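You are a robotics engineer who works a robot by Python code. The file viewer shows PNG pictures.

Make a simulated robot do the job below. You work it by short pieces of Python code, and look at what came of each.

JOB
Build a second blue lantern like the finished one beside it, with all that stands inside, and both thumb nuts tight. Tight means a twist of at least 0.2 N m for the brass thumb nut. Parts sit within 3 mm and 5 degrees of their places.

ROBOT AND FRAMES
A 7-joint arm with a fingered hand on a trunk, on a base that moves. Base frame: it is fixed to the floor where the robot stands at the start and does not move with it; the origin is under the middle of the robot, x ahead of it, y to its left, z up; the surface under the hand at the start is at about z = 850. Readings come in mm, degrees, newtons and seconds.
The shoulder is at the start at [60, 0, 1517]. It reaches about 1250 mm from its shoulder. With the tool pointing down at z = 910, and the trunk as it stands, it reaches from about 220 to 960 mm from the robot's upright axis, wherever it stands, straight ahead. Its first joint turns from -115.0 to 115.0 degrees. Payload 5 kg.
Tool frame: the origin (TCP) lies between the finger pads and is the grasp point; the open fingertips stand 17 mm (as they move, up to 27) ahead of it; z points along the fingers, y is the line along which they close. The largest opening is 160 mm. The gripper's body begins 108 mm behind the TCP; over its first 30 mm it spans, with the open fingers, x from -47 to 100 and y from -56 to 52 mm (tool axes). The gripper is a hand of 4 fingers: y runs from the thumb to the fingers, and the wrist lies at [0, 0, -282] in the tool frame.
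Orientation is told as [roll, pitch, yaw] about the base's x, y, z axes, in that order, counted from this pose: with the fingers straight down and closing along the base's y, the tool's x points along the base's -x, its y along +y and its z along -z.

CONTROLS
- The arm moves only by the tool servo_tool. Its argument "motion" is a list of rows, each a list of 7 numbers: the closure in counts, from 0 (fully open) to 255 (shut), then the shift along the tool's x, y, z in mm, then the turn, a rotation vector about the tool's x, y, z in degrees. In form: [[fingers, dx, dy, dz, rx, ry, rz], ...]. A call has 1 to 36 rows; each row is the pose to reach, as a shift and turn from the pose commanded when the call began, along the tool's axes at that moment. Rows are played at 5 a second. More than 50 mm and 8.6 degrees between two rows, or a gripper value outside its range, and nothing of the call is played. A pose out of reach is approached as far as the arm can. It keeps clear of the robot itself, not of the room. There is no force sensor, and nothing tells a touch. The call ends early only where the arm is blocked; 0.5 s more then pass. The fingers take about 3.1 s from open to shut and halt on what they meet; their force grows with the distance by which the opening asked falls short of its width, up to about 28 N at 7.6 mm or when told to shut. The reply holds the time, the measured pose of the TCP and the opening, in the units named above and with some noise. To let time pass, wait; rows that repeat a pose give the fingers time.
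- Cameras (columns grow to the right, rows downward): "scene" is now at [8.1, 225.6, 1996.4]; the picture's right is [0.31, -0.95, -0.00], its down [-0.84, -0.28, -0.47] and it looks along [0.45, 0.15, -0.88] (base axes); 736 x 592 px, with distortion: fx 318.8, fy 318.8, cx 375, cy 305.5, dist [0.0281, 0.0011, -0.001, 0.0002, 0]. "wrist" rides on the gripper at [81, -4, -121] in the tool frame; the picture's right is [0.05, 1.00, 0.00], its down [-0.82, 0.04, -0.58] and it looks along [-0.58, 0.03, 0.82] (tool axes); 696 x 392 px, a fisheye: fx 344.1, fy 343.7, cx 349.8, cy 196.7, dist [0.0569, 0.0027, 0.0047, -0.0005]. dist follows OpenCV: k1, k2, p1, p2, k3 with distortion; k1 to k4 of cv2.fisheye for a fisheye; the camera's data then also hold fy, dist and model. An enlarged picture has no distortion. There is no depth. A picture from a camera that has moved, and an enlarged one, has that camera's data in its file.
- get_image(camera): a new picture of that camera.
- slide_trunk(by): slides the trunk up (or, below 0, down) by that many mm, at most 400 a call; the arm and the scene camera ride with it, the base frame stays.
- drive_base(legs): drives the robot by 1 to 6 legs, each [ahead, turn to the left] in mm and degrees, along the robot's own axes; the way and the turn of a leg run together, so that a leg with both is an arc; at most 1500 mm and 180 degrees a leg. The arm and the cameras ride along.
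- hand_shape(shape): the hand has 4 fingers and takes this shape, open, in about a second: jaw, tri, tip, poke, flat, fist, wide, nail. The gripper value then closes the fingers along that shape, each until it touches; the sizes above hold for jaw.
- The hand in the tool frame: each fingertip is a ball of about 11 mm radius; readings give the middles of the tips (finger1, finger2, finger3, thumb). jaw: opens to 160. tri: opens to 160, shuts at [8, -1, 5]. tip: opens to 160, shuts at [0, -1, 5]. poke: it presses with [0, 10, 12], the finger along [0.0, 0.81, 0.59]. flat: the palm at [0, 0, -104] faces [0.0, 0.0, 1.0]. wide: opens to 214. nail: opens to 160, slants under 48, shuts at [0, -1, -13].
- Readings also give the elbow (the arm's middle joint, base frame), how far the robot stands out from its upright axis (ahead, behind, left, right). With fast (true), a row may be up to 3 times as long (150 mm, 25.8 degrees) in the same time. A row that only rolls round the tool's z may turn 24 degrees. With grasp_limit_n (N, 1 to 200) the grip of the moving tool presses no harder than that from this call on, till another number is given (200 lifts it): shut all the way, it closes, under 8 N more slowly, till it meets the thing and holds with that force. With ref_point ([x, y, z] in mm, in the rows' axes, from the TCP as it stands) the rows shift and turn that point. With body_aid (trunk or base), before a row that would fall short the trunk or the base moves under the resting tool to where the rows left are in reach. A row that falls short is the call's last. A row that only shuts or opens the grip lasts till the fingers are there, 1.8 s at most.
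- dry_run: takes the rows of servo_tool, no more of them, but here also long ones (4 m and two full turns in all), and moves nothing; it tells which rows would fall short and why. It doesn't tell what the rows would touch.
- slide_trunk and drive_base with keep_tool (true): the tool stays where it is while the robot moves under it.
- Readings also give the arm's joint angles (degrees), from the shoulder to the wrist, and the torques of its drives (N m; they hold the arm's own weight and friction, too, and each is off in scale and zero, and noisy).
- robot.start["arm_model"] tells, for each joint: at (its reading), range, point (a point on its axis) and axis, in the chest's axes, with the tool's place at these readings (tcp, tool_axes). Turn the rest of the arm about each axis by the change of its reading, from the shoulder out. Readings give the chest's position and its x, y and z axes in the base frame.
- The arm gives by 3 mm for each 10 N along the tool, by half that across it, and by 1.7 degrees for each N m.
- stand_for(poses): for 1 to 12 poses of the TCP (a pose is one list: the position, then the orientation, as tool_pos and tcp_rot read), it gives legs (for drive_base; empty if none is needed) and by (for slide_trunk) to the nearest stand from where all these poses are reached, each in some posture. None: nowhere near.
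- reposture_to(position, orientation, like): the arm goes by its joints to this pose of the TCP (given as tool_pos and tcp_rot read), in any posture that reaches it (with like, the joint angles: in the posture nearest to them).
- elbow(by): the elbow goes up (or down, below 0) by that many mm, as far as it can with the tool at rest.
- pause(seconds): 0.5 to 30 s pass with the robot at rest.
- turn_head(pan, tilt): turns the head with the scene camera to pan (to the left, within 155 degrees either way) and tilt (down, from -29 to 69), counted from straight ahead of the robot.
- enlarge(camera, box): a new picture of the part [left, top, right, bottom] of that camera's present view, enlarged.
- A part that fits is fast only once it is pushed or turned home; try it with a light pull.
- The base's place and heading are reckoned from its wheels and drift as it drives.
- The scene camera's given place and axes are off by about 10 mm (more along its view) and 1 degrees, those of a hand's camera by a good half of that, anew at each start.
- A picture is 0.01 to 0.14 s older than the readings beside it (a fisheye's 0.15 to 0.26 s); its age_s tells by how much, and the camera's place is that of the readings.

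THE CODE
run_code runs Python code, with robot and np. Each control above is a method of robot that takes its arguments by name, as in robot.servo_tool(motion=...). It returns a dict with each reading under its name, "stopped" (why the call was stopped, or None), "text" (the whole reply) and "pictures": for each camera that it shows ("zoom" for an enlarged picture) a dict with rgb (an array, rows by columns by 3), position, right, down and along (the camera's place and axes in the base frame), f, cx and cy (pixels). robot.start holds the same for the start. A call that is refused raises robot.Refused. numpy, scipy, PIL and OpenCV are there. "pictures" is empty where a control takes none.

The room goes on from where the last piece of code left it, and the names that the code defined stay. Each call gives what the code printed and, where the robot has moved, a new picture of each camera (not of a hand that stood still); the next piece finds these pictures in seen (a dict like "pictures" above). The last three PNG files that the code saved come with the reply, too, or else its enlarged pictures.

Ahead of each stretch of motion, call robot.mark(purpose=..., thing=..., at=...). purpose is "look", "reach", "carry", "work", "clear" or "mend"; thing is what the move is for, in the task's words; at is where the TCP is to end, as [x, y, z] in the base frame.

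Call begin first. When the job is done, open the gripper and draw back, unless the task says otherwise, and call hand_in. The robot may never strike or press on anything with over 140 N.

Request:
begin()

```text
The code runs in /workdir/runs/start0.
time: 0.0
tool_pos: [569.1, -213.7, 1145.7]
tcp_rot: [0.1, 0.0, 0.0]
opening: 159.9
shape: jaw
fingertips: [[29.9, 90.2, 7.8], [0.0, 90.8, 6.5], [-29.7, 90.4, 6.7], [-0.2, -91.6, 4.0]]
joint angles: [30.1, 43.2, 8.6, 119.4, -18.8, 18.5, -95.9]
joint torques: [-0.05, -32.44, 0.94, -6.81, 0.21, 0.18, -0.03]
elbow: [389.4, -181.2, 1852.3]
trunk travel left (down, up): [-872.0, 118.0]
robot x, y, heading: [0.9, 3.4, 0.1]
stands out: [625.0, 310.0, 358.0, 350.0]
chest position: [0.7, -0.5, 1518.1]
chest axes: [[1.0, 0.0, -0.0001], [0.0, 1.0, 0.0], [0.0001, 0.0, 1.0]]
head pan, tilt: [18.2, 61.9]
at 0 s; pictures: scene, wrist
```

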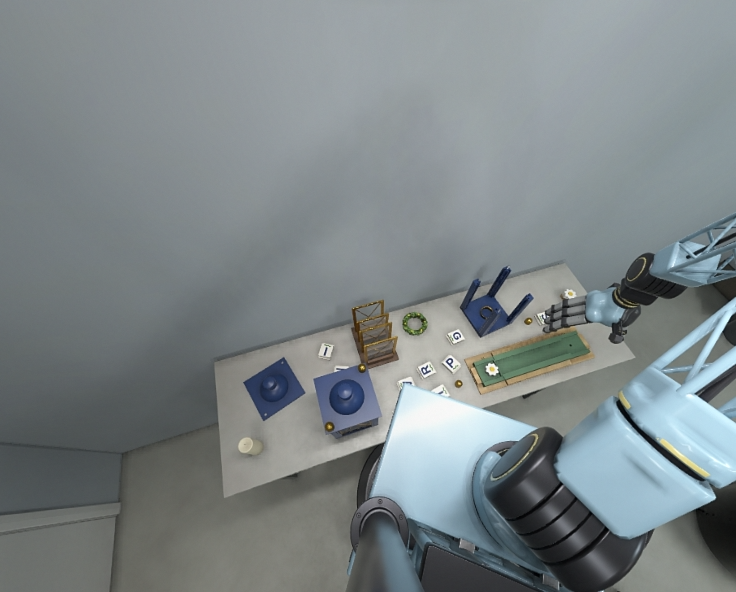

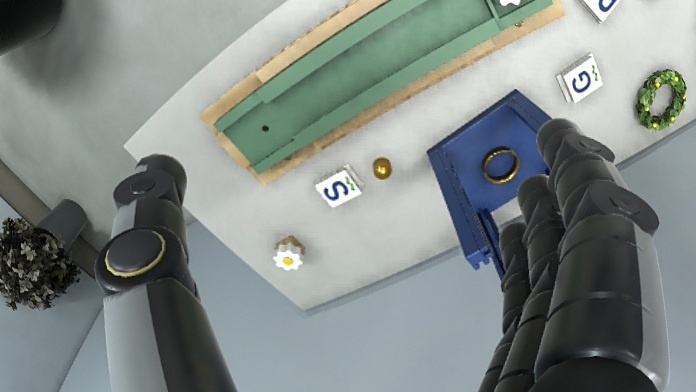

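```python
import numpy as np, cv2, json
from PIL import Image
print({k:(v if k not in('pictures',) else None) for k,v in robot.start.items()})
for k,v in robot.start['pictures'].items():
    print(k,{a:b for a,b in v.items() if a!='rgb'})
Z={}
def zoom(name,box,cam='scene'):
    r=robot.enlarge(camera=cam,box=box)
    p=r['pictures']['zoom']; Z[name]=p
    Image.fromarray(p['rgb']).save(name+'.png')
    print(name,p['rgb'].shape,{a:b for a,b in p.items() if a!='rgb'})
    return p
zoom('a1',[220,340,400,485]);zoom('a2',[330,280,480,410]);zoom('a3',[440,250,610,400]);
```

```text
{'stopped': None, 'text': 'time: 0.0\ntool_pos: [569.1, -213.7, 1145.7]\ntcp_rot: [0.1, 0.0, 0.0]\nopening: 159.9\nshape: jaw\nfingertips: [[29.9, 90.2, 7.8], [0.0, 90.8, 6.5], [-29.7, 90.4, 6.7], [-0.2, -91.6, 4.0]]\njoint angles: [30.1, 43.2, 8.6, 119.4, -18.8, 18.5, -95.9]\njoint torques: [-0.05, -32.44, 0.94, -6.81, 0.21, 0.18, -0.03]\nelbow: [389.4, -181.2, 1852.3]\ntrunk travel left (down, up): [-872.0, 118.0]\nrobot x, y, heading: [0.9, 3.4, 0.1]\nstands out: [625.0, 310.0, 358.0, 350.0]\nchest position: [0.7, -0.5, 1518.1]\nchest axes: [[1.0, 0.0, -0.0001], [0.0, 1.0, 0.0], [0.0001, 0.0, 1.0]]\nhead pan, tilt: [18.2, 61.9]', 'time': 0.0, 'tool_pos': [569.1, -213.7, 1145.7], 'tcp_rot': [0.1, 0.0, 0.0], 'opening': 159.9, 'shape': 'jaw', 'fingertips': [[29.9, 90.2, 7.8], [0.0, 90.8, 6.5], [-29.7, 90.4, 6.7], [-0.2, -91.6, 4.0]], 'joint angles': [30.1, 43.2, 8.6, 119.4, -18.8, 18.5, -95.9], 'joint torques': [-0.05, -32.44, 0.94, -6.81, 0.21, 0.18, -0.03], 'elbow': [389.4, -181.2, 1852.3], 'trunk travel left (down, up)': [-872.0, 118.0], 'robot x, y, heading': [0.9, 3.4, 0.1], 'stands out': [625.0, 310.0, 358.0, 350.0], 'chest position': [0.7, -0.5, 1518.1], 'chest axes': [[1.0, 0.0, -0.0001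], [0.0, 1.0, 0.0], [0.0001, 0.0, 1.0]], 'head pan, tilt': [18.2, 61.9], 'pictures': None, 'arm_model': {'at': [30.09, 43.24, 8.6, 119.44, -18.81, 18.55, -95.92], 'range': [[-112.0, 112.0], [-18.0, 155.0], [-147.0, 147.0], [2.0, 147.0], [-164.0, 164.0], [-115.0, 115.0], [-172.0, 172.0]], 'point': [[59.9, 0.0, -99.9], [59.9, 0.0, 0.1], [148.6, -51.4, 109.2], [385.9, -181.4, 334.5], [469.7, -204.1, 207.7], [569.0, -214.5, -89.3], [569.0, -214.5, -159.3]], 'axis': [[0.0001, 0.0, -1.0], [0.5013, 0.8653, 0.0], [0.5927, -0.3434, 0.7285], [0.4015, 0.9101, 0.1024], [0.3167, -0.033, -0.9479], [0.103, 0.9947, -0.0002], [0.0003, -0.0003, -1.0]], 'slides': [False, False, False, False, False, False, False], 'tcp': [569.1, -214.5, -371.0], 'tool_axes': [[-1.0, -0.0001, -0.0003], [-0.0001, 1.0, -0.0003], [0.0003, -0.0003, -1.0]]}}
scene {'position': array([   8.1,  225.6, 1996.4]), 'right': array([ 3.127e-01, -9.499e-01, -1.000e-04]), 'down': array([-0.8378, -0.2757, -0.4712]), 'along': array([ 0.4476,  0.1474, -0.882 ]), 'f': 318.8, 'cx': 375.0, 'cy': 305.5, 'fy': 318.8, 'dist': array([ 0.0281,  0.0011, -0.001 ,  0.0002,  0.    ]), 'model': 'radial', 'age_s': 0.141}
wrist {'position': array([ 488.1, -218.2, 1267.4]), 'right': array([-5.380e-02,  9.986e-01,  3.000e-04]), 'down': array([0.8154, 0.0437, 0.5772]), 'along': array([ 0.5763,  0.0312, -0.8166]), 'f': 344.1, 'cx': 349.8, 'cy': 196.7, 'fy': 343.7, 'dist': array([ 0.0569,  0.0027,  0.0047, -0.0005]), 'model': 'fisheye', 'age_s': 0.191}
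a1 (589, 736, 3) {'position': array([   8.1,  225.6, 1996.4]), 'right': array([ 3.127e-01, -9.499e-01, -1.000e-04]), 'down': array([-0.8378, -0.2757, -0.4712]), 'along': array([ 0.4476,  0.1474, -0.882 ]), 'f': 1304.3, 'cx': 631.8, 'cy': -140.5, 'age_s': 0.141}
a2 (589, 736, 3) {'position': array([   8.1,  225.6, 1996.4]), 'right': array([ 3.127e-01, -9.499e-01, -1.000e-04]), 'down': array([-0.8378, -0.2757, -0.4712]), 'along': array([ 0.4476,  0.1474, -0.882 ]), 'f': 1446.7, 'cx': 232.5, 'cy': 115.6, 'age_s': 0.141}
a3 (589, 736, 3) {'position': array([   8.1,  225.6, 1996.4]), 'right': array([ 3.127e-01, -9.499e-01, -1.000e-04]), 'down': array([-0.8378, -0.2757, -0.4712]), 'along': array([ 0.4476,  0.1474, -0.882 ]), 'f': 1254.9, 'cx': -215.1, 'cy': 217.8, 'age_s': 0.141}
at 0 s; pictures: a1.png, a2.png, a3.png
```

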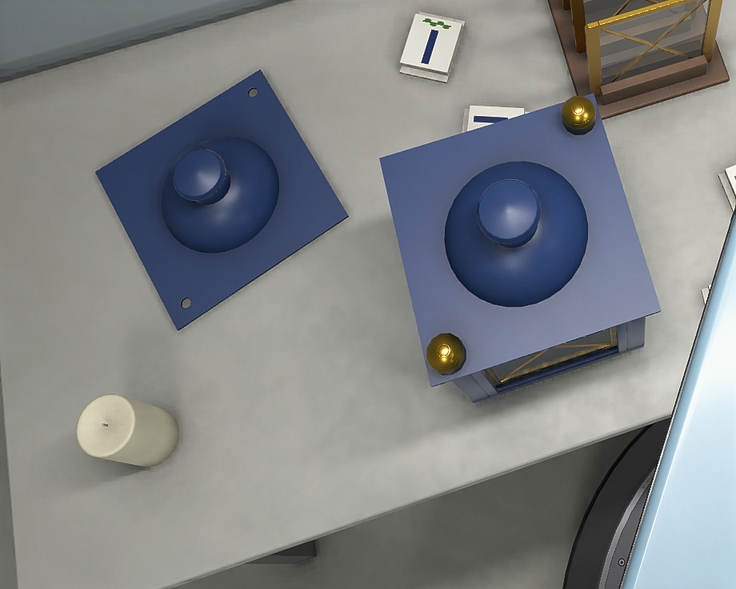

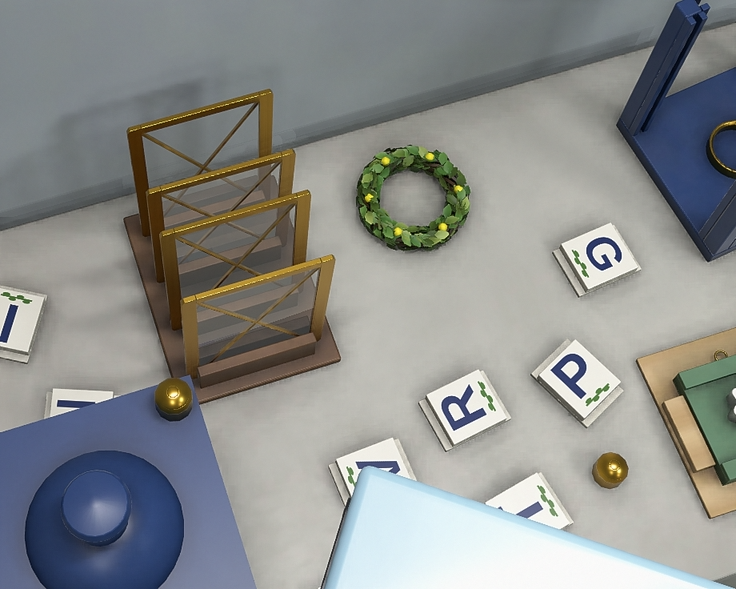

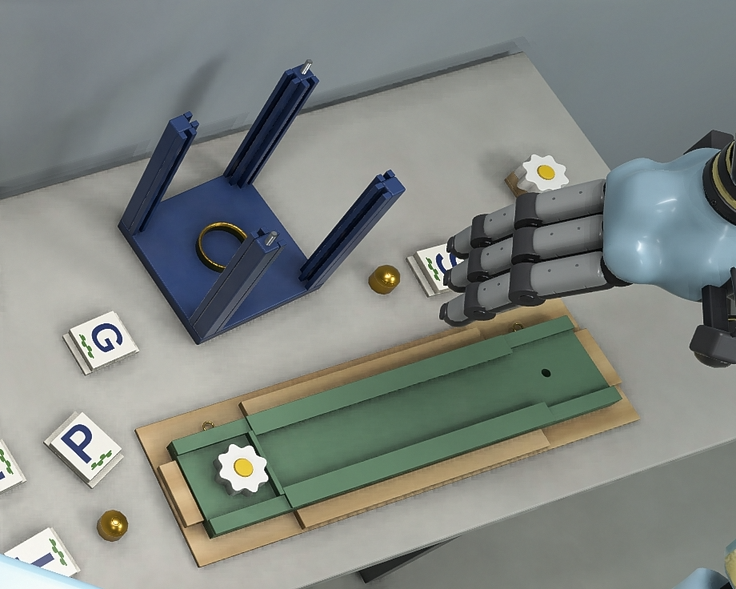

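```python
zoom('b1',[300,355,400,445]);zoom('b2',[450,258,545,345]);zoom('b3',[335,292,435,375]);
```

```text
b1 (589, 736, 3) {'position': array([   8.1,  225.6, 1996.4]), 'right': array([ 3.127e-01, -9.499e-01, -1.000e-04]), 'down': array([-0.8378, -0.2757, -0.4712]), 'along': array([ 0.4476,  0.1474, -0.882 ]), 'f': 2098.7, 'cx': 532.0, 'cy': -325.7, 'age_s': 0.141}
b2 (589, 736, 3) {'position': array([   8.1,  225.6, 1996.4]), 'right': array([ 3.127e-01, -9.499e-01, -1.000e-04]), 'down': array([-0.8378, -0.2757, -0.4712]), 'along': array([ 0.4476,  0.1474, -0.882 ]), 'f': 2163.4, 'cx': -457.9, 'cy': 321.2, 'age_s': 0.141}
b3 (589, 736, 3) {'position': array([   8.1,  225.6, 1996.4]), 'right': array([ 3.127e-01, -9.499e-01, -1.000e-04]), 'down': array([-0.8378, -0.2757, -0.4712]), 'along': array([ 0.4476,  0.1474, -0.882 ]), 'f': 2262.6, 'cx': 297.3, 'cy': 95.8, 'age_s': 0.141}
at 0 s; pictures: b1.png, b2.png, b3.png
```

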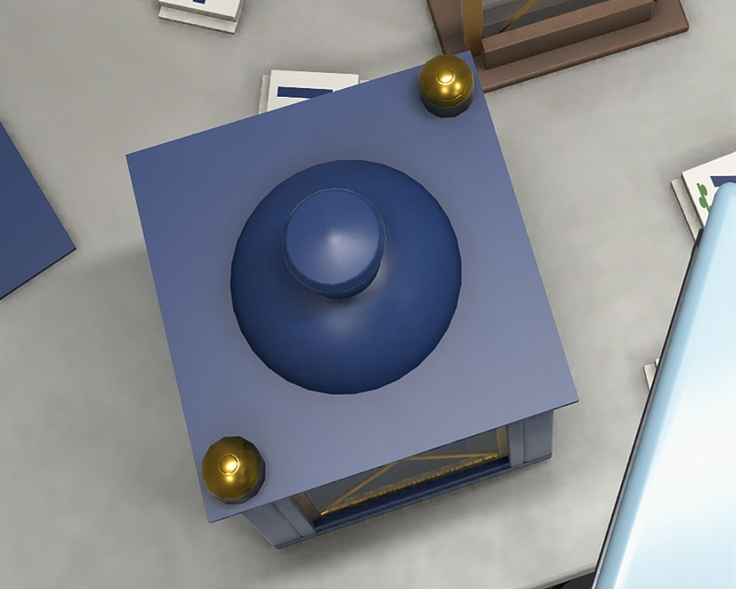

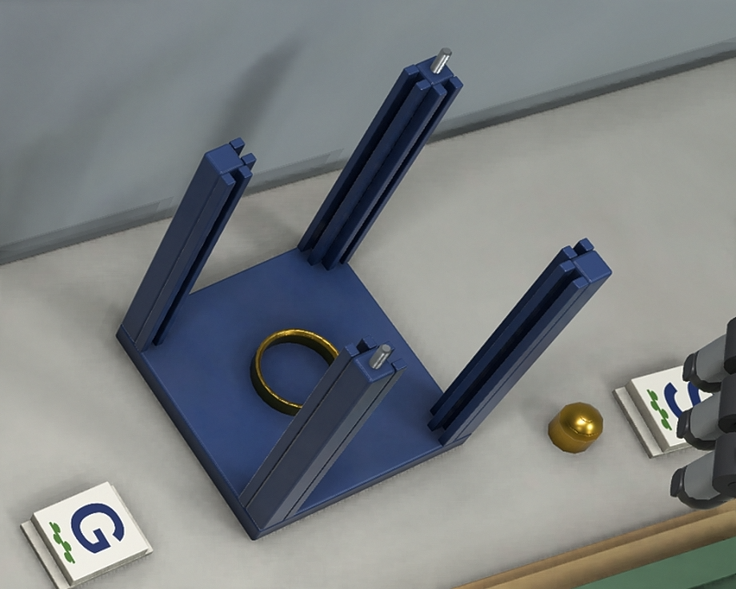

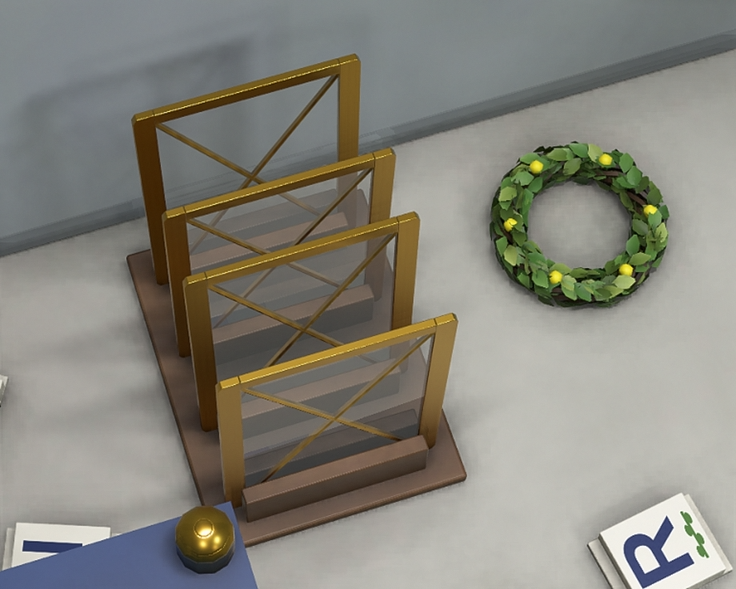

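```python
zoom('c1',[410,70,580,290],'wrist');zoom('c2',[340,130,420,200],'wrist');zoom('c3',[610,50,696,140],'wrist');
```

```text
c1 (696, 696, 3) {'position': array([ 488.1, -218.2, 1267.4]), 'right': array([-5.380e-02,  9.986e-01,  3.000e-04]), 'down': array([0.8154, 0.0437, 0.5772]), 'along': array([ 0.5763,  0.0312, -0.8166]), 'f': 918.0, 'cx': -100.0, 'cy': 404.3, 'age_s': 0.191}
c2 (696, 696, 3) {'position': array([ 488.1, -218.2, 1267.4]), 'right': array([-5.380e-02,  9.986e-01,  3.000e-04]), 'down': array([0.8154, 0.0437, 0.5772]), 'along': array([ 0.5763,  0.0312, -0.8166]), 'f': 2596.4, 'cx': 114.1, 'cy': 592.6, 'age_s': 0.191}
c3 (696, 696, 3) {'position': array([ 488.1, -218.2, 1267.4]), 'right': array([-5.380e-02,  9.986e-01,  3.000e-04]), 'down': array([0.8154, 0.0437, 0.5772]), 'along': array([ 0.5763,  0.0312, -0.8166]), 'f': 1152.2, 'cx': -1046.2, 'cy': 831.2, 'age_s': 0.191}
at 0 s; pictures: c1.png, c2.png, c3.png
```

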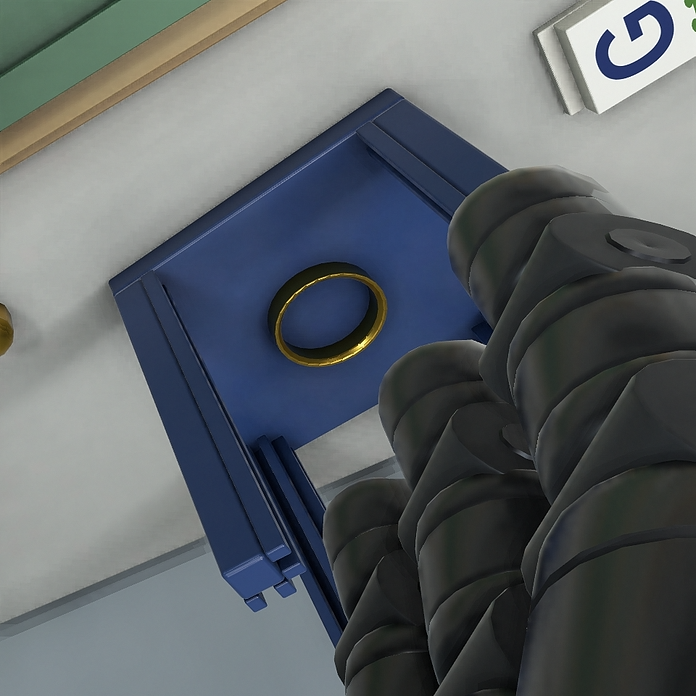

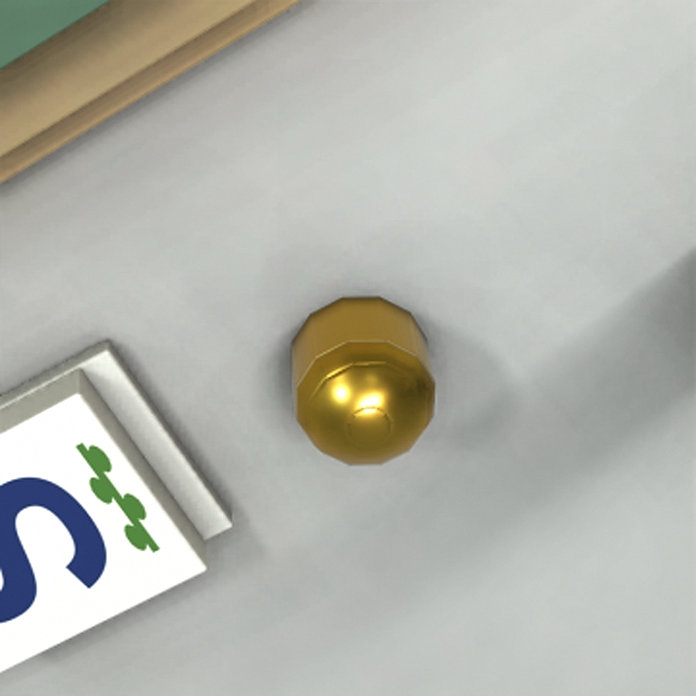

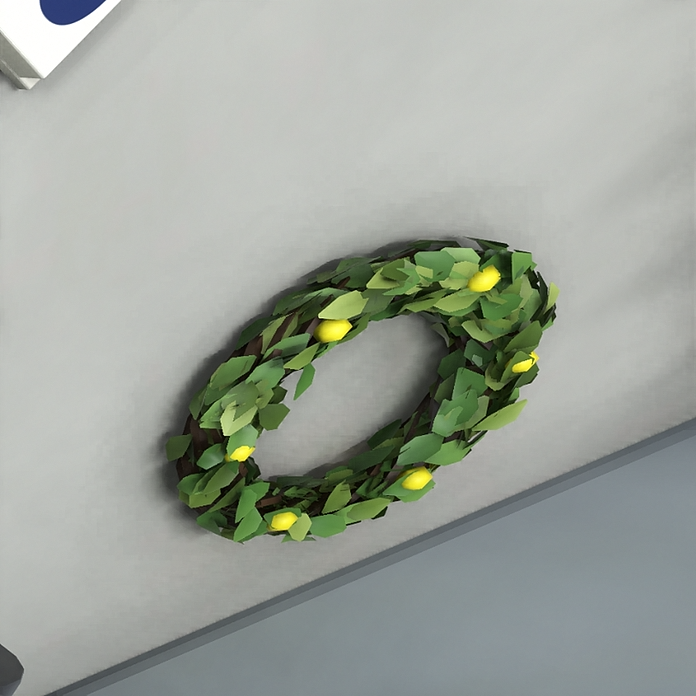

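```python
from scipy.spatial.transform import Rotation as Rot
from scipy.optimize import least_squares
np.set_printoptions(precision=1,suppress=True)
def camR(p):
    R=np.array([p['right'],p['down'],p['along']],float).T
    u,s,vt=np.linalg.svd(R); return u@vt
def ray(p,u,v):
    f=p['f'];fy=p.get('fy',f)
    if 'dist' in p and p['dist'] is not None and 'model' in p:
        K=np.array([[f,0,p['cx']],[0,fy,p['cy']],[0,0,1.]])
        pt=np.array([[[u,v]]],float)
        if p['model']=='fisheye': x,y=cv2.fisheye.undistortPoints(pt,K,np.array(p['dist'],float))[0,0]
        else: x,y=cv2.undistortPoints(pt,K,np.array(p['dist'],float))[0,0]
    else: x=(u-p['cx'])/f;y=(v-p['cy'])/fy
    d=camR(p)@np.array([x,y,1.]); return np.array(p['position'],float),d/np.linalg.norm(d)
def onz(p,u,v,z):
    o,d=ray(p,u,v); return o+d*(z-o[2])/d[2]
def proj(p,X):
    X=np.atleast_2d(np.array(X,float)); c=(X-np.array(p['position']))@camR(p)
    f=p['f'];fy=p.get('fy',f)
    if 'model' in p and p.get('dist') is not None:
        K=np.array([[f,0,p['cx']],[0,fy,p['cy']],[0,0,1.]])
        if p['model']=='fisheye': r=cv2.fisheye.projectPoints(c[None],np.zeros(3),np.zeros(3),K,np.array(p['dist'],float))[0][0]
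        else: r=cv2.projectPoints(c,np.zeros(3),np.zeros(3),K,np.array(p['dist'],float))[0][:,0]
        return r
    return np.c_[c[:,0]/c[:,2]*f+p['cx'],c[:,1]/c[:,2]*fy+p['cy']]
def tri(obs):
    A=np.zeros((3,3));b=np.zeros(3)
    for p,u,v in obs:
        o,d=ray(p,u,v);M=np.eye(3)-np.outer(d,d);A+=M;b+=M@o
    X=np.linalg.solve(A,b)
    e=[np.linalg.norm(np.cross(X-ray(p,u,v)[0],ray(p,u,v)[1])) for p,u,v in obs]
    return X,np.array(e)
S0=robot.start['pictures']['scene'];W0=robot.start['pictures']['wrist']
print('table corners',[onz(S0,*q,850) for q in [(215,362),(224,497),(635,358),(565,261)]])
print('base corners',[onz(Z['b2'],*q,850) for q in [(117,338),(253,540),(467,443)]])
print('base corners w',[onz(Z['c1'],*q,850) for q in [(389,88),(108,281)]])
print('tri', tri([(Z['b2'],253,540),(Z['c1'],389,88)]),tri([(Z['b2'],467,443),(Z['c1'],108,281)]))
print('nut',tri([(Z['b2'],583,414),(Z['c2'],368,425)]))
print('cup',tri([(Z['b2'],299,368),(Z['c1'],330,318)]))
print('post top',tri([(Z['b2'],597,267),(Z['c1'],252,578)]))
print('wreath',tri([(Z['b3'],605,160),(Z['c3'],284,521)]),tri([(Z['b3'],556,277),(Z['c3'],484,279)]),tri([(Z['b3'],626,271),(Z['c3'],333,330)]))
print('roof',[onz(Z['a1'],*q,853) for q in [(260,70),(96,173),(178,328),(348,215),(253,92),(186,303)]])
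print('candle',onz(Z['a1'],150,436,850))
print('rack',[onz(Z['b3'],*q,855) for q in [(127,258),(466,479),(243,542)]])
print('nut2',onz(Z['a2'],609,473,855),'wreath',onz(Z['b3'],580,222,862))
print('fin',[onz(Z['b1'],*q,850) for q in [(277,548),(551,459)]])
for z in (1000,1020,1040): print(z,[onz(Z['b1'],*q,z) for q in [(127,156),(471,50),(578,402),(209,522)]])
```

```text
table corners [array([179.4, 905.3, 850. ]), array([-184.1,  647.6,  850. ]), array([ 680. , -560.5,  850. ]), array([1056.4, -299.8,  850. ])]
base corners [array([686.5,  86.9, 850. ]), array([582.2, -11.9, 850. ]), array([ 682. , -120.4,  850. ])]
base corners w [array([597.8,   7.1, 850. ]), array([ 700.4, -100.7,  850. ])]
tri (array([584. ,  -6.5, 866.7]), array([9.5, 9.5])) (array([ 674.8, -111.5,  880.1]), array([9.2, 9.2]))
nut (array([ 699.3, -165.3,  903. ]), array([8.6, 8.6]))
cup (array([681.5, -10.1, 896.4]), array([7.8, 7.8]))
post top (array([ 672.9, -104.1, 1075. ]), array([6.1, 6.1]))
wreath (array([596.7, 239.8, 883.1]), array([7.9, 7.9])) (array([521.1, 247.9, 881.4]), array([7.9, 7.9])) (array([537.1, 213.1, 880.9]), array([8.5, 8.5]))
roof [array([274.5, 671.6, 853. ]), array([143.4, 767.1, 853. ]), array([ 49.3, 637.7, 853. ]), array([179.2, 541.2, 853. ]), array([253.6, 668.4, 853. ]), array([ 69.4, 640.6, 853. ])]
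candle [-32.1 621.4 850. ]
rack [array([461.8, 473.8, 855. ]), array([398.5, 261.1, 855. ]), array([329.9, 361.2, 855. ])]
nut2 [376.2  33.7 855. ] wreath [557.5 242.3 862. ]
fin [array([ 72.8, 383. , 850. ]), array([156.7, 264.3, 850. ])]
1000 [array([ 204.3,  494.7, 1000. ]), array([ 305.6,  355.2, 1000. ]), array([ 164.3,  255.1, 1000. ]), array([  64.8,  394.9, 1000. ])]
1020 [array([ 200.3,  489.3, 1020. ]), array([ 299.6,  352.6, 1020. ]), array([ 161.2,  254.5, 1020. ]), array([  63.7,  391.5, 1020. ])]
1040 [array([ 196.4,  483.9, 1040. ]), array([ 293.6,  350. , 1040. ]), array([ 158.1,  254. , 1040. ]), array([  62.6,  388.1, 1040. ])]
at 0 s; pictures: none, as the robot has not moved
```

```python
zoom('d1',[100,340,260,470]);zoom('d2',[520,220,736,390]);
th=np.radians(35.6);nv=np.array([np.cos(th),np.sin(th),0]);tv=np.array([np.sin(th),-np.cos(th),0])
def nt(X): X=np.array(X);return np.array([X@nv,X@tv,X[2]])
for q in [(122,452),(218,424),(170,438)]: print(nt(onz(S0,*q,0)))
for q in [(215,362),(224,497),(635,358),(565,261)]: print(nt(onz(S0,*q,850)))
im=cv2.resize(W0['rgb'],None,fx=2,fy=2,interpolation=cv2.INTER_CUBIC);Image.fromarray(im).save('w0.png')
```

```text
d1 (589, 736, 3) {'position': array([   8.1,  225.6, 1996.4]), 'right': array([ 0.3, -0.9, -0. ]), 'down': array([-0.8, -0.3, -0.5]), 'along': array([ 0.4,  0.1, -0.9]), 'f': 1455.8, 'cx': 1243.3, 'cy': -155.7, 'age_s': 0.141}
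d2 (589, 736, 3) {'position': array([   8.1,  225.6, 1996.4]), 'right': array([ 0.3, -0.9, -0. ]), 'down': array([-0.8, -0.3, -0.5]), 'along': array([ 0.4,  0.1, -0.9]), 'f': 1113.4, 'cx': -491.7, 'cy': 295.6, 'age_s': 0.141}
[  690.1 -1490.8     0. ]
[ 677.4 -976.7    0. ]
[  683.7 -1240.7     0. ]
[ 672.8 -631.6  850. ]
[ 227.3 -633.8  850. ]
[226.7 851.6 850. ]
[684.4 858.7 850. ]
at 0 s; pictures: d1.png, d2.png, w0.png
```

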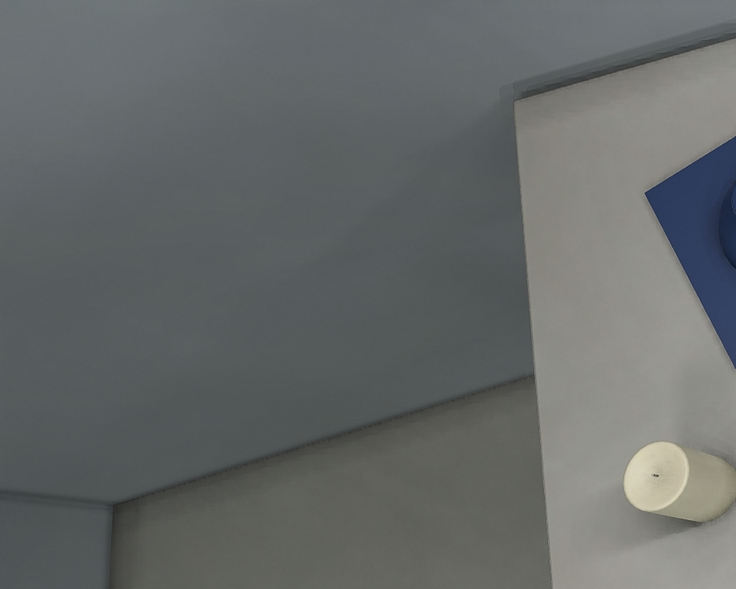

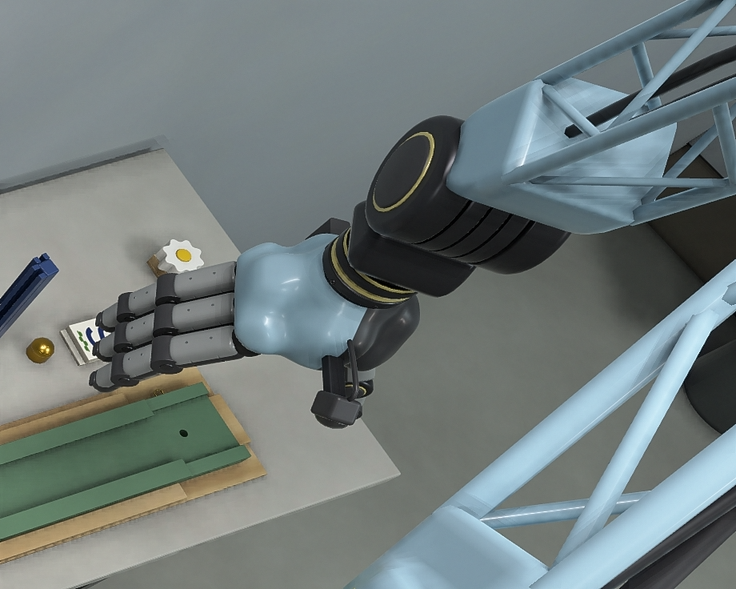

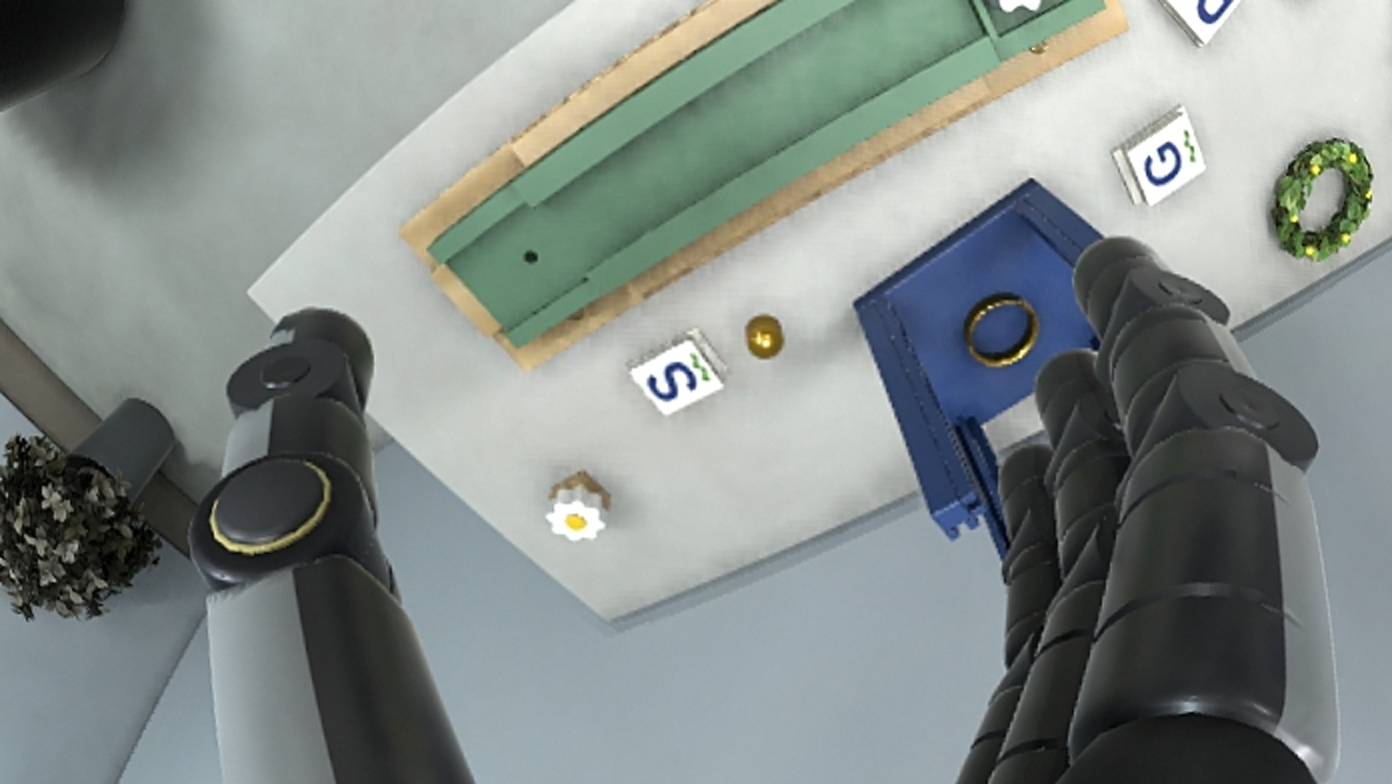

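```python
np.set_printoptions(precision=2,suppress=True)
def above(p,uv0,z0,uv1):
    B=onz(p,*uv0,z0);o,d=ray(p,*uv1)
    s=((B-o)[:2]@d[:2])/(d[:2]@d[:2]);X=o+s*d
    return B,X,nt(B)
print('post',above(Z['b2'],(467,443),850,(611,271)))
print('post',above(Z['b2'],(253,540),850,(374,381)))
print('post',above(Z['b2'],(117,338),850,(205,153)))
print('pane',above(Z['b3'],(432,449),856,(457,319)))
print('pane',above(Z['b3'],(226,501),856,(218,388)))
print('pane4',above(Z['b3'],(158,285),856,(134,122)))
print('candle',above(Z['a1'],(150,436),850,(106,427)))
print('knob',above(Z['a1'],(220,199),850,(200,174)))
for z in (1050,1060): 
    P=np.array([onz(Z['b1'],*q,z) for q in [(127,156),(471,50),(578,402),(209,522)]]);print(z,P.mean(0),nt(P.mean(0)),np.linalg.norm(P-np.roll(P,1,0),axis=1))
for z in (1020,1030,1040,1050):
    P=np.array([onz(Z['b3'],*q,z) for q in [(133,118),(358,56),(164,214),(394,150),(184,281),(417,213),(217,385),(456,315)]]);print(z,[nt(a)[:2] for a in P])
```

```text
post (array([ 681.97, -120.37,  850.  ]), array([ 683.54, -117.28, 1049.67]), array([484.44, 494.86, 850.  ]))
post (array([582.21, -11.9 , 850.  ]), array([ 582.15,  -12.04, 1053.01]), array([466.47, 348.59, 850.  ]))
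post (array([686.54,  86.92, 850.  ]), array([ 687.01,   89.26, 1053.2 ]), array([608.83, 328.98, 850.  ]))
pane (array([408.38, 282.67, 856.  ]), array([ 408.66,  280.63, 1035.36]), array([496.6 ,   7.89, 856.  ]))
pane (array([347.59, 376.61, 856.  ]), array([ 347.96,  375.75, 1020.69]), array([ 501.85, -103.88,  856.  ]))
pane4 (array([451.52, 451.89, 856.  ]), array([ 451.16,  452.59, 1049.64]), array([ 630.19, -104.59,  856.  ]))
candle (array([-32.09, 621.4 , 850.  ]), array([-33.35, 621.27, 948.32]), array([ 335.64, -523.94,  850.  ]))
knob (array([157.35, 654.13, 850.  ]), array([161.52, 652.63, 921.12]), array([ 508.72, -440.28,  850.  ]))
1050 [ 175.89  367.49 1050.  ] [ 356.94 -196.42 1050.  ] [162.87 163.79 164.38 162.98]
1060 [ 174.12  365.99 1060.  ] [ 354.63 -196.23 1060.  ] [161.15 162.06 162.65 161.26]
1020 [array([ 647.98, -102.96]), array([648.09,  12.29]), array([ 593.86, -102.59]), array([593.49,  12.73]), array([ 557.71, -103.07]), array([558.38,  12.51]), array([ 503.46, -102.94]), array([503.39,  12.94])]
1030 [array([ 642.76, -103.73]), array([642.87,  10.33]), array([ 589.19, -103.37]), array([588.83,  10.77]), array([ 553.41, -103.84]), array([554.08,  10.55]), array([ 499.71, -103.71]), array([499.65,  10.98])]
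1040 [array([ 637.53, -104.51]), array([637.64,   8.38]), array([ 584.52, -104.15]), array([584.16,   8.81]), array([ 549.11, -104.62]), array([549.77,   8.59]), array([ 495.97, -104.49]), array([495.91,   9.01])]
1050 [array([ 632.31, -105.28]), array([632.42,   6.42]), array([ 579.85, -104.93]), array([579.5 ,   6.85]), array([ 544.81, -105.39]), array([545.46,   6.63]), array([ 492.22, -105.26]), array([492.16,   7.05])]
at 0 s; pictures: none, as the robot has not moved
```

```python
import time,pickle
R0=np.diag([-1.,1,-1])
def Rm(rpy): return Rot.from_euler('xyz',rpy,degrees=True).as_matrix()@R0
def rpy(R): return Rot.from_matrix(R@R0.T).as_euler('xyz',degrees=True)
def Ry_(yaw): return Rm([0,0,yaw])
def B(n,t,z): return n*nv+t*tv+np.array([0,0,z])
cmd={'p':np.array(robot.start['tool_pos'],float),'R':Rm([0,0,0]),'g':0}
LOG=[]
last=robot.start
def note(r,show=True):
    global last
    last=r;LOG.append(r)
    if show:
        print('t',r['time'],'stopped',r['stopped'],'pos',r['tool_pos'],'nt',nt(r['tool_pos']),'rot',r['tcp_rot'],'open',r['opening'])
        print('  cmd',cmd['p'],rpy(cmd['R']),'q',r['joint angles'],'\n  tau',r['joint torques'],'tips',r['fingertips'],'elbow',r['elbow'],nt(r['elbow'])[0].round(),'chest',r['chest position'][2])
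def torows(poses):
    rows=[]
    for p,R,g in poses:
        d=cmd['R'].T@(np.array(p)-cmd['p']);rv=Rot.from_matrix(cmd['R'].T@R).as_rotvec(degrees=True)
        rows.append([float(round(g,1))]+[float(round(a,3)) for a in d]+[float(round(a,3)) for a in rv])
    return rows
def play(poses,show=True,**kw):
    r=None
    for i in range(0,len(poses),36):
        ch=poses[i:i+36]
        r=robot.servo_tool(motion=torows(ch),**kw)
        cmd['p']=np.array(ch[-1][0],float);cmd['R']=ch[-1][1];cmd['g']=ch[-1][2]
        if r['stopped']:
            print('STOPPED',r['text']);cmd['p']=np.array(r['tool_pos'],float);cmd['R']=Rm(r['tcp_rot']);break
    note(r,show);return r
def path(way,v=42,w=7.5,blend=40,acc=14,start=None,vend=None):
    """way: list of (p,R,g[,v]); smooth corner-blended path -> rows"""
    s0=start or (cmd['p'],cmd['R'],cmd['g'])
    W=[s0+(v,)]+[(np.array(a[0],float),a[1] if a[1] is not None else None,a[2],a[3] if len(a)>3 else v) for a in way]
    for i in range(1,len(W)):
        W[i]=(W[i][0],W[i][1] if W[i][1] is not None else W[i-1][1],W[i][2] if W[i][2] is not None else W[i-1][2],W[i][3])
    def lerp(a,b,s):
        rv=Rot.from_matrix(a[1].T@b[1]).as_rotvec()
        return (a[0]+(b[0]-a[0])*s,a[1]@Rot.from_rotvec(rv*s).as_matrix(),a[2]+(b[2]-a[2])*s,b[3])
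    def L(a,b): return max(np.linalg.norm(a[0]-b[0]),np.degrees(Rot.from_matrix(a[1].T@b[1]).magnitude())*v/w,1e-6)
    bl=blend if hasattr(blend,'__len__') else [blend]*len(W)
    D=[W[0]];cur=W[0]
    for i in range(1,len(W)):
        if i<len(W)-1 and bl[i-1]>0:
            b1=min(bl[i-1]/L(W[i-1],W[i]),.5);b2=min(bl[i-1]/L(W[i],W[i+1]),.5)
            A=lerp(W[i-1],W[i],1-b1);C=lerp(W[i],W[i+1],b2)
            for s in np.linspace(0,1,60)[1:]: D.append(lerp(cur,A,s))
            for s in np.linspace(0,1,30)[1:]:
                q=lerp(lerp(A,W[i],s),lerp(W[i],C,s),s);D.append(q[:3]+(W[i][3] if s<.5 else W[i+1][3],))
            cur=C
        else:
            for s in np.linspace(0,1,60)[1:]: D.append(lerp(cur,W[i],s))
            cur=W[i]
    ds=np.array([L(D[i],D[i+1]) for i in range(len(D)-1)])
    vm=np.array([d[3] for d in D],float);vm[0]=min(2,vm[0]);vm[-1]=min(vm[-1],2 if vend is None else vend)
    for i in range(1,len(vm)): vm[i]=min(vm[i],np.sqrt(vm[i-1]**2+2*acc*ds[i-1]))
    for i in range(len(vm)-2,-1,-1): vm[i]=min(vm[i],np.sqrt(vm[i+1]**2+2*acc*ds[i]))
    T=np.r_[0,np.cumsum(ds/((vm[1:]+vm[:-1])/2))];N=max(1,int(np.ceil(T[-1])))
    out=[]
    for k in range(1,N+1):
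        tt=T[-1]*k/N;i=min(np.searchsorted(T,tt,side='right')-1,len(D)-2);s=(tt-T[i])/max(T[i+1]-T[i],1e-9)
        out.append(lerp(D[i],D[i+1],min(s,1))[:3])
    return out
def dry(poses):
    st=max(1,int(np.ceil(len(poses)/36)));ps=poses[::-1][::st][::-1]
    print(robot.dry_run(motion=torows(ps))['text'])
def G(op): return float(np.clip(255*(1-op/160.),0,255))
V={}
def keep(name,r=None):
    r=r or last
    V[name]={'p':np.array(r['tool_pos'],float),'R':Rm(r['tcp_rot']),'cp':cmd['p'].copy(),'cR':cmd['R'].copy(),'pics':r['pictures'],'r':r}
keep('s0',robot.start)
P=path([(B(410,410,1175),Ry_(36),0)])
print(len(P));dry(P)
robot.mark(purpose='reach',thing='wreath',at=B(410,410,1175).tolist())
r=play(P);keep('p1')
print({a:b for a,b in r['pictures']['wrist'].items() if a!='rgb'})
```

```text
8
every row is in reach
fingertips at the last pose, as now bent (base frame): [[495.0, -40.0, 1169.0], [519.0, -23.0, 1169.0], [543.0, -5.0, 1169.0], [626.0, -170.0, 1172.0]]
t 2.1 stopped None pos [571.6, -95.5, 1175.7] nt [ 409.18  410.39 1175.7 ] rot [-0.2, -0.1, 36.2] open 159.9
  cmd [ 572.04  -94.7  1175.  ] [ 0.  0. 36.] q [23.8, 39.1, 15.7, 124.7, -30.8, 19.7, -108.4] 
  tau [-0.05, -29.22, 2.71, -5.79, 0.43, -0.08, -0.01] tips [[30.5, 89.4, 5.3], [-0.3, 90.0, 5.6], [-30.1, 89.8, 5.9], [-0.2, -91.6, 4.0]] elbow [381.8, -129.9, 1879.1] 235.0 chest 1518.1
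Traceback (most recent call last):
  File "code7", line 78, in <module>
    print({a:b for a,b in r['pictures']['wrist'].items() if a!='rgb'})
                          ~~~~~~~~~~~~~^^^^^^^^^
KeyError: 'wrist'
at 2 s; pictures: scene, wrist
```

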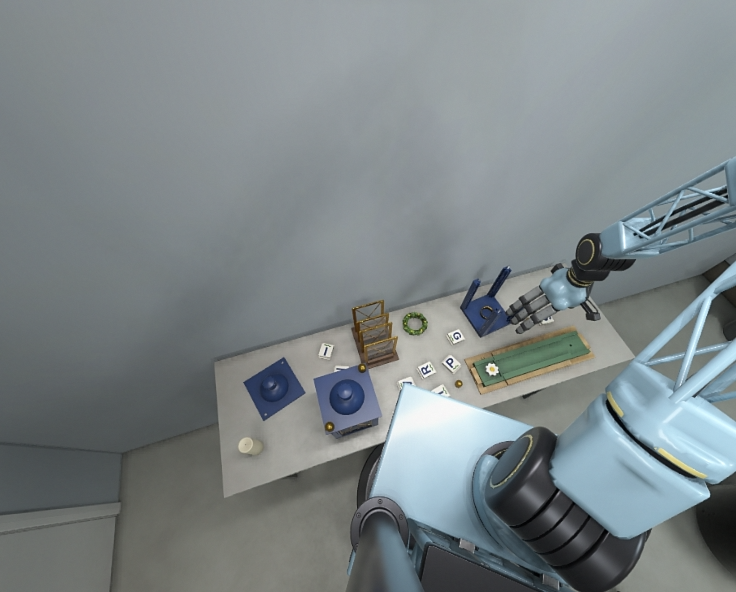

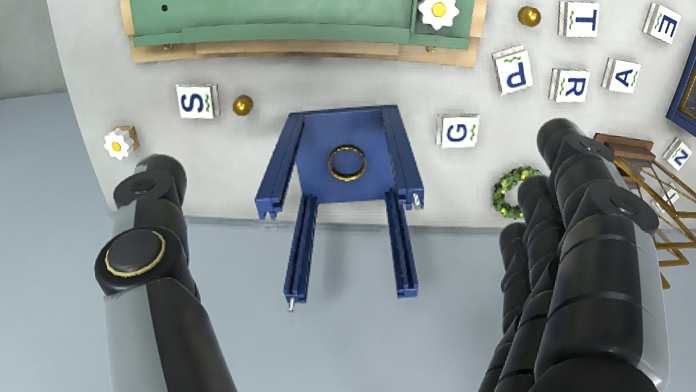

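```python
np.set_printoptions(precision=4,suppress=True)
def snap(name,cam='wrist',save=False):
    r=robot.get_image(camera=cam);p=r['pictures'][cam];Z[name]=p;p['rd']={k:v for k,v in r.items() if k not in('pictures',)}
    p['cp']=cmd['p'].copy();p['cR']=cmd['R'].copy()
    if save: Image.fromarray(p['rgb']).save(name+'.png')
    return p
def zoom(name,box,cam='wrist',save=True,show=False):
    r=robot.enlarge(camera=cam,box=[int(round(b)) for b in box])
    p=r['pictures']['zoom']; Z[name]=p;p['rd']={k:v for k,v in r.items() if k not in('pictures',)};p['cam']=cam
    p['cp']=cmd['p'].copy();p['cR']=cmd['R'].copy()
    if save: Image.fromarray(p['rgb']).save(name+'.png')
    if show: print(name,p['rgb'].shape,{a:b for a,b in p.items() if a not in('rgb','cR')})
    return p
p=snap('p1w');print({a:b for a,b in p.items() if a!='rgb'})
print({a:b for a,b in seen['wrist'].items() if a!='rgb'})
zoom('p1a',[240,95,440,315],show=True);zoom('p1b',[245,170,335,320]);zoom('p1c',[370,175,440,305]);
```

```text
{'position': array([ 507.5, -145.5, 1297. ]), 'right': array([-0.6301,  0.7765, -0.0026]), 'down': array([0.6326, 0.5153, 0.5783]), 'along': array([ 0.4504,  0.3627, -0.8159]), 'f': 344.1, 'cx': 349.8, 'cy': 196.7, 'fy': 343.7, 'dist': array([ 0.0569,  0.0027,  0.0047, -0.0005]), 'model': 'fisheye', 'age_s': 0.2, 'rd': {'stopped': None, 'text': 'taken', 'taken': ''}, 'cp': array([ 572.0417,  -94.7009, 1175.    ]), 'cR': array([[-0.809 , -0.5878,  0.    ],
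       [-0.5878,  0.809 ,  0.    ],
       [ 0.    ,  0.    , -1.    ]])}
{'position': array([ 507.5, -145.5, 1297. ]), 'right': array([-0.6301,  0.7765, -0.0026]), 'down': array([0.6326, 0.5153, 0.5783]), 'along': array([ 0.4504,  0.3627, -0.8159]), 'f': 344.1, 'cx': 349.8, 'cy': 196.7, 'fy': 343.7, 'dist': array([ 0.0569,  0.0027,  0.0047, -0.0005]), 'model': 'fisheye', 'age_s': 0.2}
p1a (696, 696, 3) {'position': array([ 507.5, -145.5, 1297. ]), 'right': array([-0.6301,  0.7765, -0.0026]), 'down': array([0.6326, 0.5153, 0.5783]), 'along': array([ 0.4504,  0.3627, -0.8159]), 'f': 1024.9, 'cx': 380.3, 'cy': 319.9, 'age_s': 0.2, 'rd': {'stopped': None, 'text': '2.98 times; it has an f, cx and cy of its own', '2.98 times; it has an f, cx and cy of its own': ''}, 'cam': 'wrist', 'cp': array([ 572.0417,  -94.7009, 1175.    ])}
at 2 s; pictures: p1a.png, p1b.png, p1c.png
```

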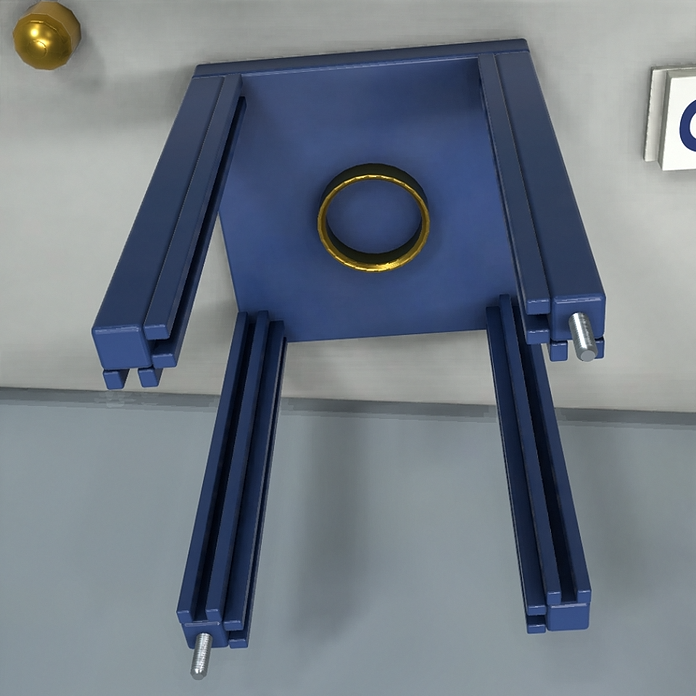

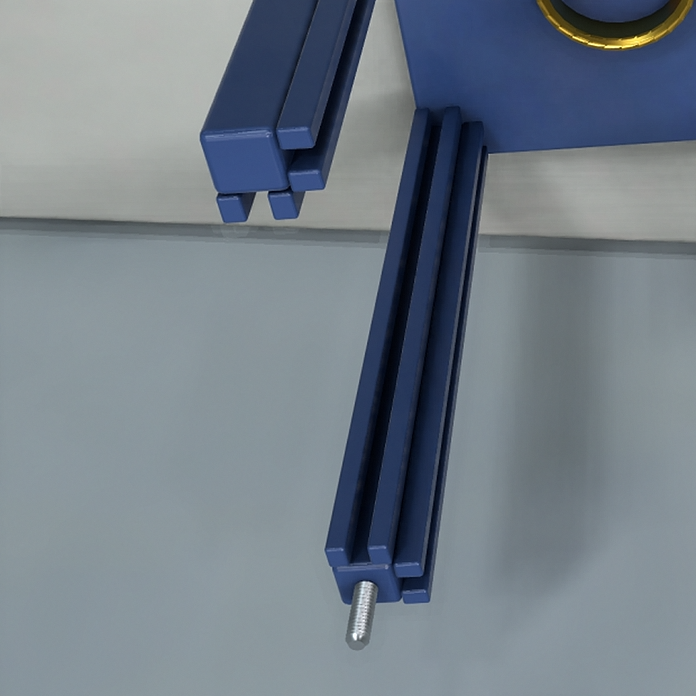

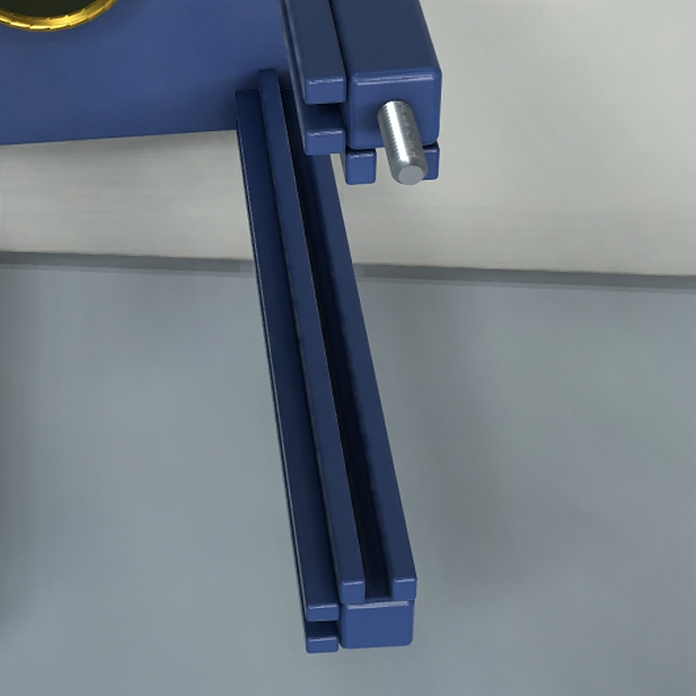

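```python
def cover(name,size=150,cols=None,rows=None):
    out=[snap(name+'_w')]
    xs=cols or [75,210,348,486,621];ys=rows or [75,196,317]
    for y in ys:
        for x in xs:
            k=f'{name}_{x}_{y}'
            try: out.append(zoom(k,[x-size/2,y-size/2,x+size/2,y+size/2],save=False))
            except Exception as e: print(k,e)
    V[name]['tiles']=out[1:];V[name]['w']=out[0]
    return out
t0=time.time();o=cover('p1');print(time.time()-t0,[ (q['position'],q['along']) for q in o[:3]])
def mount(v,p): 
    return v['R'].T@(np.array(p['position'])-v['p']), (v['R'].T@camR(p)).T
print(mount(V['s0'],W0));print(mount(V['p1'],Z['p1w']))
P=path([(B(385,150,1175),Ry_(40),0)])
robot.mark(purpose='reach',thing='wreath',at=B(385,150,1175).tolist())
r=play(P);keep('p2');cover('p2');print(mount(V['p2'],V['p2']['w']))
Image.fromarray(cv2.resize(V['p2']['w']['rgb'],None,fx=2,fy=2,interpolation=cv2.INTER_CUBIC)).save('w.png')
```

```text
16.739514589309692 [(array([ 507.5, -145.5, 1297. ]), array([ 0.4504,  0.3627, -0.8159])), (array([ 507.5, -145.5, 1297. ]), array([ 0.4504,  0.3627, -0.8159])), (array([ 507.5, -145.5, 1297. ]), array([ 0.4504,  0.3627, -0.8159]))]
(array([  81.    ,   -4.2876, -121.7077]), array([[ 0.0537,  0.9986,  0.0015],
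       [-0.8154,  0.0447, -0.5771],
       [-0.5763,  0.0298,  0.8167]]))
(array([  81.0446,   -2.9141, -121.4322]), array([[ 0.0499,  0.9988, -0.0009],
       [-0.8158,  0.0402, -0.577 ],
       [-0.5762,  0.0295,  0.8168]]))
t 4.3 stopped None pos [400.3, 98.6, 1175.4] nt [ 382.8816  152.8521 1175.4   ] rot [0.0, 0.2, 39.8] open 159.9
  cmd [ 400.3622  102.1522 1175.    ] [ 0.  0. 40.] q [-15.4, 32.2, 1.2, 146.7, -29.4, 1.5, -84.1] 
  tau [0.13, -23.11, -0.37, -2.61, 0.23, 0.11, 0.04] tips [[30.5, 89.4, 5.3], [-0.3, 90.0, 5.6], [-30.1, 89.8, 5.9], [-0.2, -91.6, 4.0]] elbow [350.9, 80.9, 1918.8] 332.0 chest 1518.1
(array([  80.8416,   -2.6326, -120.7185]), array([[ 0.0512,  0.9987, -0.0013],
       [-0.8156,  0.041 , -0.5772],
       [-0.5763,  0.0306,  0.8166]]))
at 4 s; pictures: scene, wrist, w.png
```

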